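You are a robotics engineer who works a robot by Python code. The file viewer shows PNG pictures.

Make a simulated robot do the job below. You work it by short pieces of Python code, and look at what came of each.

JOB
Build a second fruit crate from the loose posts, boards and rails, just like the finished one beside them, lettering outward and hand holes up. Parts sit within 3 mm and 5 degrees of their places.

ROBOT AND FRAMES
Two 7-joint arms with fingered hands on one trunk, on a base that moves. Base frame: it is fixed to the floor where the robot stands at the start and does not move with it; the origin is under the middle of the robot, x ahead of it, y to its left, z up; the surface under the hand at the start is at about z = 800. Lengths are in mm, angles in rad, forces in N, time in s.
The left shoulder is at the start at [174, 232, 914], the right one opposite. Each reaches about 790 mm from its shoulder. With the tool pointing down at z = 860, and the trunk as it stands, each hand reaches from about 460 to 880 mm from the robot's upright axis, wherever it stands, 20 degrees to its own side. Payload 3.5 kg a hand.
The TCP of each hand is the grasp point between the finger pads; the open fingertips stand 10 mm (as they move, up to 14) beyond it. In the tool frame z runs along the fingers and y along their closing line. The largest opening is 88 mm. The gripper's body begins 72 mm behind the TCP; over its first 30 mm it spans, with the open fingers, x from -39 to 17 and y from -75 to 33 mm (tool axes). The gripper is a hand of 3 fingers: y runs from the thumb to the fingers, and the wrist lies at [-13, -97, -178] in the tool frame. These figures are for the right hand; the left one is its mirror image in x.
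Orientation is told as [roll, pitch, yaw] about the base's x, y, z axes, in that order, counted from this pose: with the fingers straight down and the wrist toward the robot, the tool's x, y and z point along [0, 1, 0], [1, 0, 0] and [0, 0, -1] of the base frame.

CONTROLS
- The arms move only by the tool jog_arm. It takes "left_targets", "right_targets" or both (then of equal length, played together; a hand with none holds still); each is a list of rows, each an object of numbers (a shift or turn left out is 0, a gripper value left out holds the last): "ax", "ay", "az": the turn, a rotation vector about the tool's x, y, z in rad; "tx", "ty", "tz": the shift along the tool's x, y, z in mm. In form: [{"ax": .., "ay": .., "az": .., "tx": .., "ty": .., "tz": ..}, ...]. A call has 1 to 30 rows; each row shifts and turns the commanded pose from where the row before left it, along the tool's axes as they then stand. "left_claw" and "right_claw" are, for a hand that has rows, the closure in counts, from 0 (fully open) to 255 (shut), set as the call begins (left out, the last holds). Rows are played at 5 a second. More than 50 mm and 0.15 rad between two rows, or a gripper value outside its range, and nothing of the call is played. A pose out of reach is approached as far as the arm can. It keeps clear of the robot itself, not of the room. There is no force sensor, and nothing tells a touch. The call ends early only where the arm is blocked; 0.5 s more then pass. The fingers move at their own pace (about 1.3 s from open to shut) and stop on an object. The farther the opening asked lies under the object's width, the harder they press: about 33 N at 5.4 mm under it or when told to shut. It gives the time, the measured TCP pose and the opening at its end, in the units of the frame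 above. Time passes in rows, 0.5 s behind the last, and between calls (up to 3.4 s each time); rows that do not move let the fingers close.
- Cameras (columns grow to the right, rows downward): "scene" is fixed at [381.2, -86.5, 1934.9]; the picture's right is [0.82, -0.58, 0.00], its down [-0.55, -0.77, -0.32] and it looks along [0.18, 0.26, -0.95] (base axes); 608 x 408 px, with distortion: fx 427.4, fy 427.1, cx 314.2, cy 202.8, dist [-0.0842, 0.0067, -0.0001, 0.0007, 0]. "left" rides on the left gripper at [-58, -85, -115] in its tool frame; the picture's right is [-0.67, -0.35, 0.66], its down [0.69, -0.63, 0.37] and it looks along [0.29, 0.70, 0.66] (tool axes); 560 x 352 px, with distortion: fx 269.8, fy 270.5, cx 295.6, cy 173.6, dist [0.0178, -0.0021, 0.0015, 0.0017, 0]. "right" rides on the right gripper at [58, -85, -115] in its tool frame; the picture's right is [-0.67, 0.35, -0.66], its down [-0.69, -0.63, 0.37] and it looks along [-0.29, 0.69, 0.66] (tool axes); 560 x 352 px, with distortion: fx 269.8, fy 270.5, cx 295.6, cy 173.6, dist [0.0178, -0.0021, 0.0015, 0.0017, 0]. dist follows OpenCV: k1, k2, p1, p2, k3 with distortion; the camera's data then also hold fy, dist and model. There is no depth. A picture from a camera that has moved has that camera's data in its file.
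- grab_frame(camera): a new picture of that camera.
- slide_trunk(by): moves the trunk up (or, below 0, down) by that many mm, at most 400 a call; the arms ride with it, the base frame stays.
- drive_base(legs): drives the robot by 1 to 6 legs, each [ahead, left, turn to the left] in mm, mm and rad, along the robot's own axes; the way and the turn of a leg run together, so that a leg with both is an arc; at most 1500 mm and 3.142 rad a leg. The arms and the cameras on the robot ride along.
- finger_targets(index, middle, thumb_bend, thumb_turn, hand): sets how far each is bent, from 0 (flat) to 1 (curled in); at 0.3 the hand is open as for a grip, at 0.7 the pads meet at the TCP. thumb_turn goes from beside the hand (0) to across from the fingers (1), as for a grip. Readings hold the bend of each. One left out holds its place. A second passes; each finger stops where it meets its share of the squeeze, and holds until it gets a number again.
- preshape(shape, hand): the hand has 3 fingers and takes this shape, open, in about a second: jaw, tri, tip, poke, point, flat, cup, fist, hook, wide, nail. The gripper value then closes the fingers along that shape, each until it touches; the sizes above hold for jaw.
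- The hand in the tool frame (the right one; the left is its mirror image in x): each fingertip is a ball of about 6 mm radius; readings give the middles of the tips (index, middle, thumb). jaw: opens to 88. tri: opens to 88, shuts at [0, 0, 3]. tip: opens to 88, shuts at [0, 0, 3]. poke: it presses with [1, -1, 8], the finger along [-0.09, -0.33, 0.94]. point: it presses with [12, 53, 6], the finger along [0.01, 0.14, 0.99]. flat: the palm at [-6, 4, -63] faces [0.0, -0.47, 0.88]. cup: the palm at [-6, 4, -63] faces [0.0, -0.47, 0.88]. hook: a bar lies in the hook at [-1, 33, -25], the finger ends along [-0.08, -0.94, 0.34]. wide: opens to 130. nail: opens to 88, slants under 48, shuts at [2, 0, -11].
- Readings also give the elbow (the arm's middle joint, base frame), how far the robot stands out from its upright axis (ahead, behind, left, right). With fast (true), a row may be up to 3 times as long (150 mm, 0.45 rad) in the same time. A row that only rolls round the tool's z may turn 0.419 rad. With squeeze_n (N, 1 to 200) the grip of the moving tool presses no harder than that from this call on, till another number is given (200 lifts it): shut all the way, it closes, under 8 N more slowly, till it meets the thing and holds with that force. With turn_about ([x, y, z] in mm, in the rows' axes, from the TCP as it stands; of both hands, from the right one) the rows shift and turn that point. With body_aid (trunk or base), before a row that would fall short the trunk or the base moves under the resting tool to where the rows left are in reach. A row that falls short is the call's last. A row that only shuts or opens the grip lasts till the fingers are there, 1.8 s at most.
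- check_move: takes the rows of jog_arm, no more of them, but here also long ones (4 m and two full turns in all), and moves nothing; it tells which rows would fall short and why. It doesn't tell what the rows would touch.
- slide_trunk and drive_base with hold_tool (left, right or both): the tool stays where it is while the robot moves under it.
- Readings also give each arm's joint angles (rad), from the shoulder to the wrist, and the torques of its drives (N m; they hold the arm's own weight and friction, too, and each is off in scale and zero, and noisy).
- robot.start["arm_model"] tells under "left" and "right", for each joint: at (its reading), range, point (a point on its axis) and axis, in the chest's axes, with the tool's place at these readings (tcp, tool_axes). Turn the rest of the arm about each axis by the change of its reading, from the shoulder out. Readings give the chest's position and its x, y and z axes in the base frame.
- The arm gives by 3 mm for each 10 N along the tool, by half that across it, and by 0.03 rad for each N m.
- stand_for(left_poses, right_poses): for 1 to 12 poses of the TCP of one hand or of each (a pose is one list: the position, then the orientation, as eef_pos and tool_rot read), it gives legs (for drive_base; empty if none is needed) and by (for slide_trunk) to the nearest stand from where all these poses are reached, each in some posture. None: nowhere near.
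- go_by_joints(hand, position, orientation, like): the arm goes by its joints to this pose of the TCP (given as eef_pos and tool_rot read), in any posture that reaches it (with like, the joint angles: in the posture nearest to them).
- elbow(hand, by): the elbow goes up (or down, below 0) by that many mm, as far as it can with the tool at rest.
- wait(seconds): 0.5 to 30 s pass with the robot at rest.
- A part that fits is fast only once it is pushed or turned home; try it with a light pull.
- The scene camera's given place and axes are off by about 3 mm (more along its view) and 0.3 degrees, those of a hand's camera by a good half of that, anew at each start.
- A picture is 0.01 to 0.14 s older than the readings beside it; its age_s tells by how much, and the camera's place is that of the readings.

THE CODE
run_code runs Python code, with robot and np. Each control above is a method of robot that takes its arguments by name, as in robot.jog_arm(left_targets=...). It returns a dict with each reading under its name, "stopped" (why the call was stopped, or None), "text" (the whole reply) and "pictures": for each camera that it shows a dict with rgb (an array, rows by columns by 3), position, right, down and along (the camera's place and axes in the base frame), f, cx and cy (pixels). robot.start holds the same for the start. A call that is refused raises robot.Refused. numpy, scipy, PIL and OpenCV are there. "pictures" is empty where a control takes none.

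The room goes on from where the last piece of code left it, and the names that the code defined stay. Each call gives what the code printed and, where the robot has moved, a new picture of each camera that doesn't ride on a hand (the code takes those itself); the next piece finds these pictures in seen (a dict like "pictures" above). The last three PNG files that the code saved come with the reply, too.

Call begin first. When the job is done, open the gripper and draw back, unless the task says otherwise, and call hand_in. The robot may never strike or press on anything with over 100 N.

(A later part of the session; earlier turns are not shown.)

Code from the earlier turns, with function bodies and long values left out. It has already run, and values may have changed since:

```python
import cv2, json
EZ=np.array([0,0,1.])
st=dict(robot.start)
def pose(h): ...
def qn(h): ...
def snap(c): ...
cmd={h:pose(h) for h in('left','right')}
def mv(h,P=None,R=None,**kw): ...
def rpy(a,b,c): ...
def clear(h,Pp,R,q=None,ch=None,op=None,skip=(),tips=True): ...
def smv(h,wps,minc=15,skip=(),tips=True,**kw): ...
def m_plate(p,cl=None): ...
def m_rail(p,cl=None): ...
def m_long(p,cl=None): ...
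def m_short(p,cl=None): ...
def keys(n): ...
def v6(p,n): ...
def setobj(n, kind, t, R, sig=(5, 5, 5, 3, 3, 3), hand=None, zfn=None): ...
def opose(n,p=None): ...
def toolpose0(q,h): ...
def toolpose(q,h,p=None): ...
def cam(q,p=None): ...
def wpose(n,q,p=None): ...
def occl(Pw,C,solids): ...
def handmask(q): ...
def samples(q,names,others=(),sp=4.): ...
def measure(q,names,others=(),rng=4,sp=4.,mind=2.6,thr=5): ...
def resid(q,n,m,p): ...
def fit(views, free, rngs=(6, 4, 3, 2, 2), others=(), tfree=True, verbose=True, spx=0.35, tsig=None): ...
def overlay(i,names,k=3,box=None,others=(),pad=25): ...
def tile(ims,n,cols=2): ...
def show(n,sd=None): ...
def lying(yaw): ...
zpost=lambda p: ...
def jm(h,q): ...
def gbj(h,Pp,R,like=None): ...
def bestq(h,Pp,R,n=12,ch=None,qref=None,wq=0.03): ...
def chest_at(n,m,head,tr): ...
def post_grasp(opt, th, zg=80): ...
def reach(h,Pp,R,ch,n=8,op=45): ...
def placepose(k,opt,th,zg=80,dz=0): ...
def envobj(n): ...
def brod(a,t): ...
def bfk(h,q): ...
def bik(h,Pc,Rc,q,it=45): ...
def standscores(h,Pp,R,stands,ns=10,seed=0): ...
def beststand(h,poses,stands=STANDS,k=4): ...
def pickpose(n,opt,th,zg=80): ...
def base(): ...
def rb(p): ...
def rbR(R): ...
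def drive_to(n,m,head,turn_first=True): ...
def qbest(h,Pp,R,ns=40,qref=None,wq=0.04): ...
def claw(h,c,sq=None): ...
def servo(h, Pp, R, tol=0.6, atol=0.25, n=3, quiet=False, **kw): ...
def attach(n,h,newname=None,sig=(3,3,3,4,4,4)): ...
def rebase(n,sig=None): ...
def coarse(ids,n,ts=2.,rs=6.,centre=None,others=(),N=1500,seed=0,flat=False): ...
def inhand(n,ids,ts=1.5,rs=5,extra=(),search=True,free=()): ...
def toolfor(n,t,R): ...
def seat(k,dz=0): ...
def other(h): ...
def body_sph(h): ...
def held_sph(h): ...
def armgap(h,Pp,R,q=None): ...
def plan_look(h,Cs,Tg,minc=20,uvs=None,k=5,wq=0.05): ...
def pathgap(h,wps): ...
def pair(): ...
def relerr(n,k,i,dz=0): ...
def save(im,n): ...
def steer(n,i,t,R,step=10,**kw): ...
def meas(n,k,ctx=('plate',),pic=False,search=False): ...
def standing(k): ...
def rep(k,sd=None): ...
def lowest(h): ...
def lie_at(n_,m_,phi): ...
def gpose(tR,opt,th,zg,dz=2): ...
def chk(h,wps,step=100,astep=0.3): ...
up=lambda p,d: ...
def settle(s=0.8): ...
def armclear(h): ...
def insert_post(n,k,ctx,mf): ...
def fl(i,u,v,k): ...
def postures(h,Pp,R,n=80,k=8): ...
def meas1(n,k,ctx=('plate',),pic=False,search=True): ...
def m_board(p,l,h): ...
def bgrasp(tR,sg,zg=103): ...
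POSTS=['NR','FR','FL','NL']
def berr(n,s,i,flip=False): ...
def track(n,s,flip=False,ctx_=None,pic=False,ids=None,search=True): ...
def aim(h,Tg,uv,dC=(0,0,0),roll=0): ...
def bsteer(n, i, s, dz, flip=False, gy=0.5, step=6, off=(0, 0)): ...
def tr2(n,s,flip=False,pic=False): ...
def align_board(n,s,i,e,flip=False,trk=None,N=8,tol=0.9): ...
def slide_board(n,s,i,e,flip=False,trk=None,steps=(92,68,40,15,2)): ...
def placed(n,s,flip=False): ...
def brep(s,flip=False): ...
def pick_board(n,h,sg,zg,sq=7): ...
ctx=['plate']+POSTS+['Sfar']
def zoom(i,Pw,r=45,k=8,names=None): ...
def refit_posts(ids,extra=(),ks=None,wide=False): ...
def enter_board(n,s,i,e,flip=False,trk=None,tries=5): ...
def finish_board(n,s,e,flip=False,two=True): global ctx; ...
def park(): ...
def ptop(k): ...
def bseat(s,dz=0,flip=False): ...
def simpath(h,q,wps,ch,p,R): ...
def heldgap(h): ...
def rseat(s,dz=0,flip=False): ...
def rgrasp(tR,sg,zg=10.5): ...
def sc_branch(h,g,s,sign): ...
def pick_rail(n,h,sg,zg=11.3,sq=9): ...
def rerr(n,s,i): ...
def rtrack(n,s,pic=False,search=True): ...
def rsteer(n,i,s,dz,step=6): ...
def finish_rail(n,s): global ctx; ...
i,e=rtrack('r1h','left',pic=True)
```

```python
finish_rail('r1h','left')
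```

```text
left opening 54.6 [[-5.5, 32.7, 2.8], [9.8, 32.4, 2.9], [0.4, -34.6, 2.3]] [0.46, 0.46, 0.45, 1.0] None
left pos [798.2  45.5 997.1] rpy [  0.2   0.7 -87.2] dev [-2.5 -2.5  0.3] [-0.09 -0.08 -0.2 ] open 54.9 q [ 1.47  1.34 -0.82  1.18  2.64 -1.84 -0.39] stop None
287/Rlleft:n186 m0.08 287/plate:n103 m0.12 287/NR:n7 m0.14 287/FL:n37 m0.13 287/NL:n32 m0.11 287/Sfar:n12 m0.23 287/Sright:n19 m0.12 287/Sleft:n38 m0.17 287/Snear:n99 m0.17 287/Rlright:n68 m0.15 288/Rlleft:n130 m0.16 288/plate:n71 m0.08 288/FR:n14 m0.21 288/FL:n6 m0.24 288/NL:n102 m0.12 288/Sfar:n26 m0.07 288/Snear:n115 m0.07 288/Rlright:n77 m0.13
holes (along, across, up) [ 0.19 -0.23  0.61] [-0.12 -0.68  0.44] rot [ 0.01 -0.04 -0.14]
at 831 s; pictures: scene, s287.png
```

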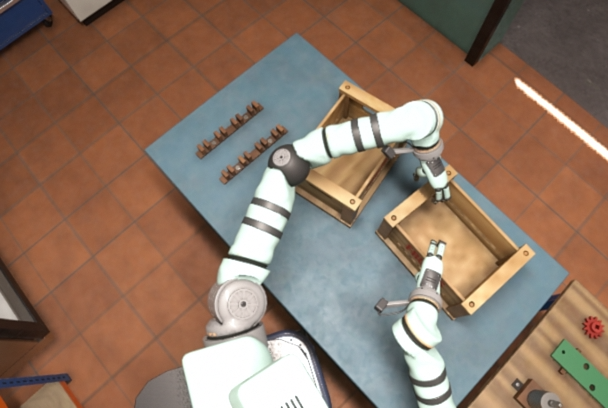

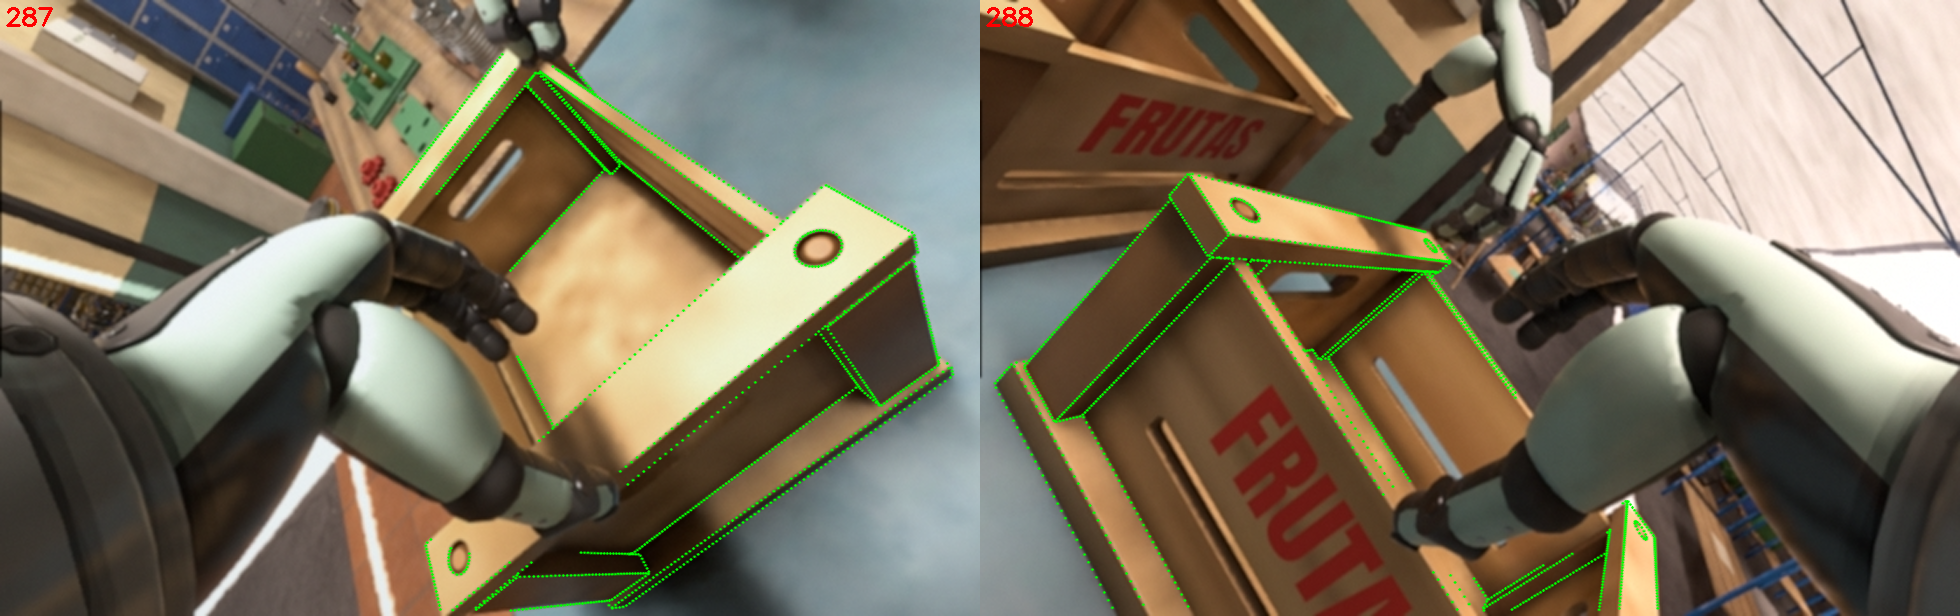

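```python
p,R=cmd['right'];smv('right',[(p+np.array([-30,-60,100.]),R)],minc=25)
park()
drive_to(60,-133,-25)
drive_to(40,-20,0)
Tg=np.array([770,80,880.])
Cs=[[x,y,z] for x in(420,470) for y in(-120,-40,40) for z in(1180,1250)]
outR=plan_look('right',Cs,Tg,minc=60,uvs=[(150,160),(190,130)],k=4)
```

```text
right pos [ 662.1 -145.7 1099.7] rpy [ -0.9 -28.   30.1] dev [0.7 0.6 0.2] [-0.25 -0.01 -0.04] open 66.8 q [ 1.66  0.39 -0.64  1.81  1.26 -1.62  1.16] stop None
right pos [ 500.8 -513.7 1144.8] rpy [ 0.1 10.   2.5] dev [-0.7 -2.9  4.8] [ 0.06 -0.03  0.22] open 66.8 q [ 1.79  1.43 -0.65  1.79  2.59 -2.29  1.36] stop None
left pos [ 756.    24.4 1121.9] rpy [  0.2  -0.1 -17.7] dev [-1.7 -2.2  1.9] [ 0.18 -0.18  0.06] open 54.5 q [ 1.86  1.55 -1.03  1.71  2.1  -1.77  1.18] stop None
1104 1086
base n,m,head 61.0 -131.5 -24.7 chest [123.5, -139.6, 1068.2] out [616.0, 257.0, 551.0, 544.0]
base n,m,head 37.1 -24.9 0.3 chest [89.2, -10.7, 1067.4] out [616.0, 251.0, 551.0, 544.0]
0.61 [ 546. -127. 1161.] [ -8. -10.  32.] [ 1.7   1.24 -0.47  2.05  2.16 -2.15  1.44] [ 420. -120. 1250.] (190, 130) (np.float64(253.9), 'Snear') 397
0.6 [ 594. -120. 1157.] [-10.  -7.  38.] [ 1.72  1.17 -0.56  1.85  2.08 -2.05  1.15] [ 470. -120. 1250.] (190, 130) (np.float64(229.1), 'Snear') 394
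0.6 [ 594. -120. 1157.] [-10.  -7.  38.] [ 1.68  1.12 -0.49  1.85  2.09 -2.14  1.19] [ 470. -120. 1250.] (190, 130) (np.float64(229.1), 'Snear') 394
0.6 [ 579. -129. 1141.] [ 4. -6. 23.] [ 1.64  1.24 -0.51  1.93  2.12 -2.04  1.5 ] [ 470. -120. 1250.] (190, 130) (np.float64(215.9), 'Snear') 394
at 845 s; pictures: scene
```

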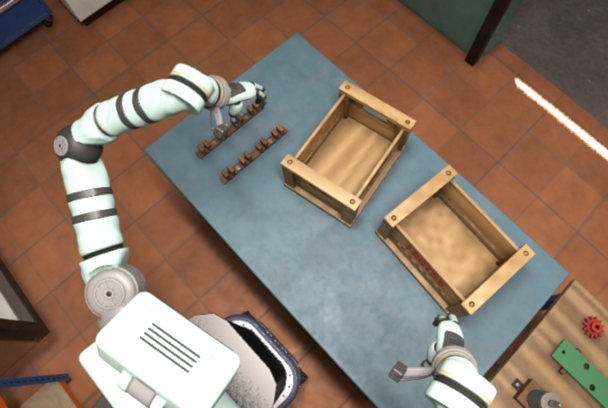

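```python
o=outR[0];smv('right',[(o[1],o[2])],step=35,minc=50);settle(.7)
a=snap('right');b=snap('left');s=snap('scene')
from PIL import Image
Image.fromarray(cv2.resize(a['rgb'],None,fx=2.5,fy=2.5,interpolation=cv2.INTER_CUBIC)).save('final_r.png')
s0=robot.start['pictures']['scene']['rgb']
Image.fromarray(cv2.resize(np.concatenate([s0,s['rgb']],1),None,fx=1.6,fy=1.6,interpolation=cv2.INTER_CUBIC)).save('final_cmp.png')
# every part of the new crate, measured against its place
for k in POSTS: rep(k)
for sd_ in('far','near','right','left'):
    try: brep(sd_)
    except Exception as ex: print(ex)
for sd_ in('right','left'): print(sd_,opose('Rl'+sd_)[0].round(1));rerr('Rl'+sd_,sd_,a['id'])
```

```text
right pos [ 545.6 -127.3 1159.2] rpy [ -8.4 -10.1  32.6] dev [-0.5  0.1 -1.9] [ 0.04 -0.11  0.11] open 66.8 q [ 1.71  1.26 -0.48  2.07  2.17 -2.14  1.45] stop None
NR base off [ 0.03 -0.05  0.08] top off [-0.46 -0.04  0.07] rot [-0.   -0.23 -0.23]
FR base off [0.19 0.38 0.12] top off [0.24 0.42 0.12] rot [-0.02  0.03 -0.7 ]
FL base off [-0.15  0.11  0.59] top off [-0.11 -0.18  0.59] rot [ 0.14  0.02 -0.75]
NL base off [-0.48 -0.26  0.31] top off [-0.41 -0.47  0.31] rot [0.1  0.03 0.04]
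Sfar top corners off [array([ 0.37, -0.43, -0.27]), array([ 0.41, -0.43, -0.08])] rot [ 0.04  0.05 -0.01]
Snear top corners off [array([0.69, 0.5 , 0.37]), array([ 0.58,  0.5 , -0.13])] rot [-0.12 -0.05  0.02]
Sright top corners off [array([-1.05, -0.51,  0.45]), array([-0.01, -0.51,  0.58])] rot [ 0.04 -0.05 -0.36]
Sleft top corners off [array([ -0.65, 168.42,   0.41]), array([  -0.96, -167.19,    0.51])] rot [  0.01   0.05 179.89]
right [ 816.1 -216.8  938.1]
holes (along, across, up) [0.74 0.84 0.56] [-0.03  0.05  0.72] rot [-0.01 -0.06 -0.24]
left [799.4  47.4 938.3]
holes (along, across, up) [ 0.19 -0.23  0.61] [-0.12 -0.68  0.44] rot [ 0.01 -0.04 -0.14]
at 848 s; pictures: scene, final_r.png, final_cmp.png
```

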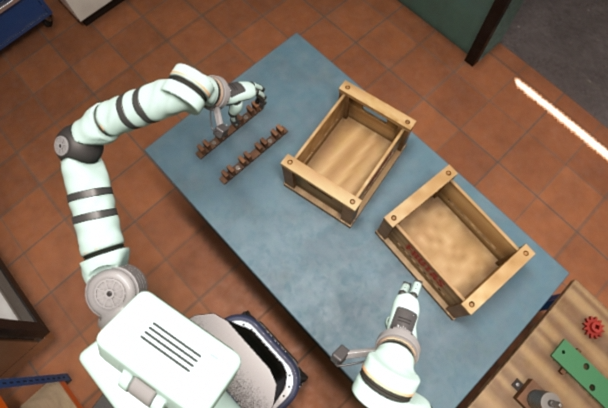

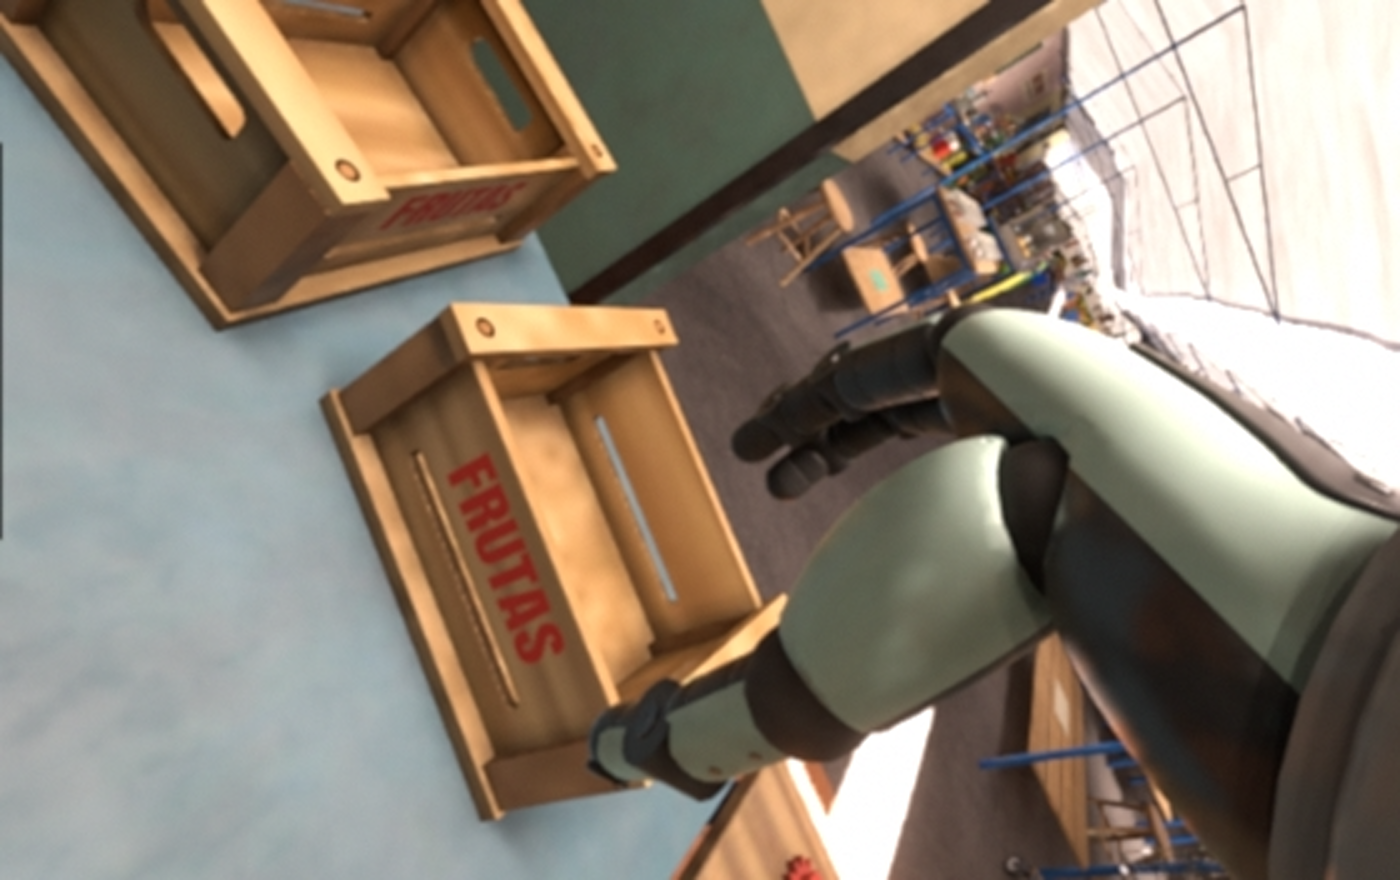

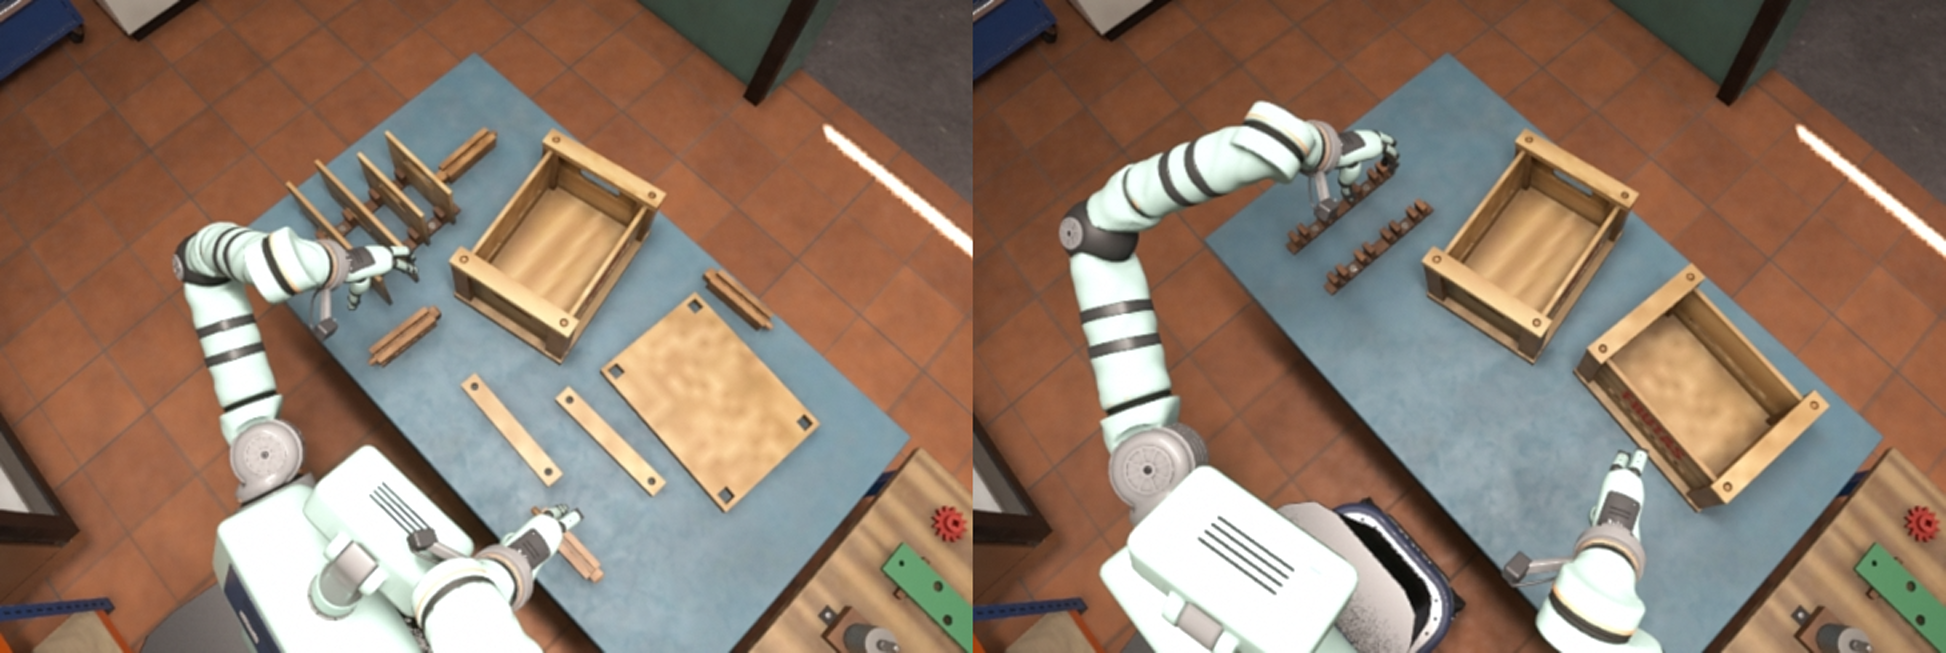

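```python
brep('left',True)
claw('left',0);claw('right',0)
smv('right',[(rb([470,-280,1150]),rbR(rpy(0,10,20)))],step=35,minc=50)
smv('left',[(rb([500,330,1140]),rbR(rpy(0,0,0)))],step=35,minc=50)
drive_to(0,-25,0)
settle(3)
s=snap('scene');a=snap('right')
tile([overlay(s['id'],ctx,1.6)],'last',1)
print(lowest('left'),lowest('right'),st['left_opening'],st['right_opening'])
```

```text
Sleft top corners off [array([ 0.65, -0.62,  0.41]), array([ 0.96, -0.62,  0.51])] rot [ 0.03 -0.01 -0.11]
left opening 86.4 [[-4.8, 48.0, 3.4], [9.3, 49.8, 2.3], [-0.3, -51.3, 0.5]] [0.31, 0.3, 0.27, 0.97] None
right opening 83.4 [[4.7, 49.3, 2.4], [-9.0, 49.8, 4.4], [0.2, -50.4, 1.4]] [0.3, 0.3, 0.33, 0.97] None
right pos [ 547.2 -225.4 1148.9] rpy [ 0.   9.9 28.2] dev [ 0.7  1.6 -1.1] [ 0.07 -0.13 -0.29] open 83.4 q [ 1.71  1.47 -0.58  1.8   2.61 -2.29  1.33] stop None
left pos [ 487.7  380.8 1140.4] rpy [ 0.2 -0.3  8.4] dev [1.5 0.1 0.4] [ 0.22 -0.31 -0.11] open 86.2 q [ 1.93  1.69 -1.    1.87  2.24 -1.86  1.27] stop None
base n,m,head 2.0 -24.0 0.5 chest [53.6, -17.5, 1064.1] out [563.0, 248.0, 568.0, 552.0]
1107 1086 86.2 83.4
at 862 s; pictures: scene, last.png
```

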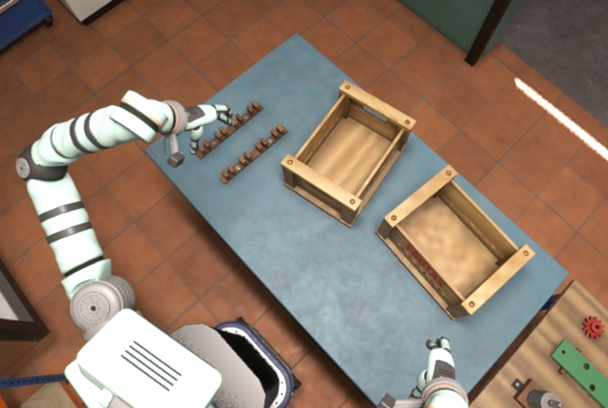

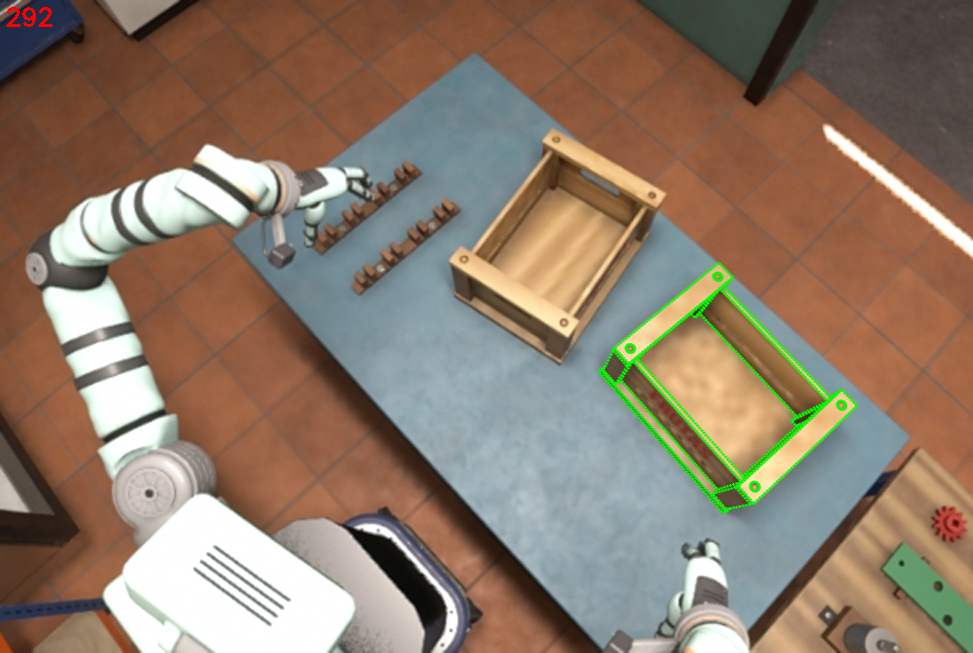

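Request:
hand_in()

```text
Handed in.
```

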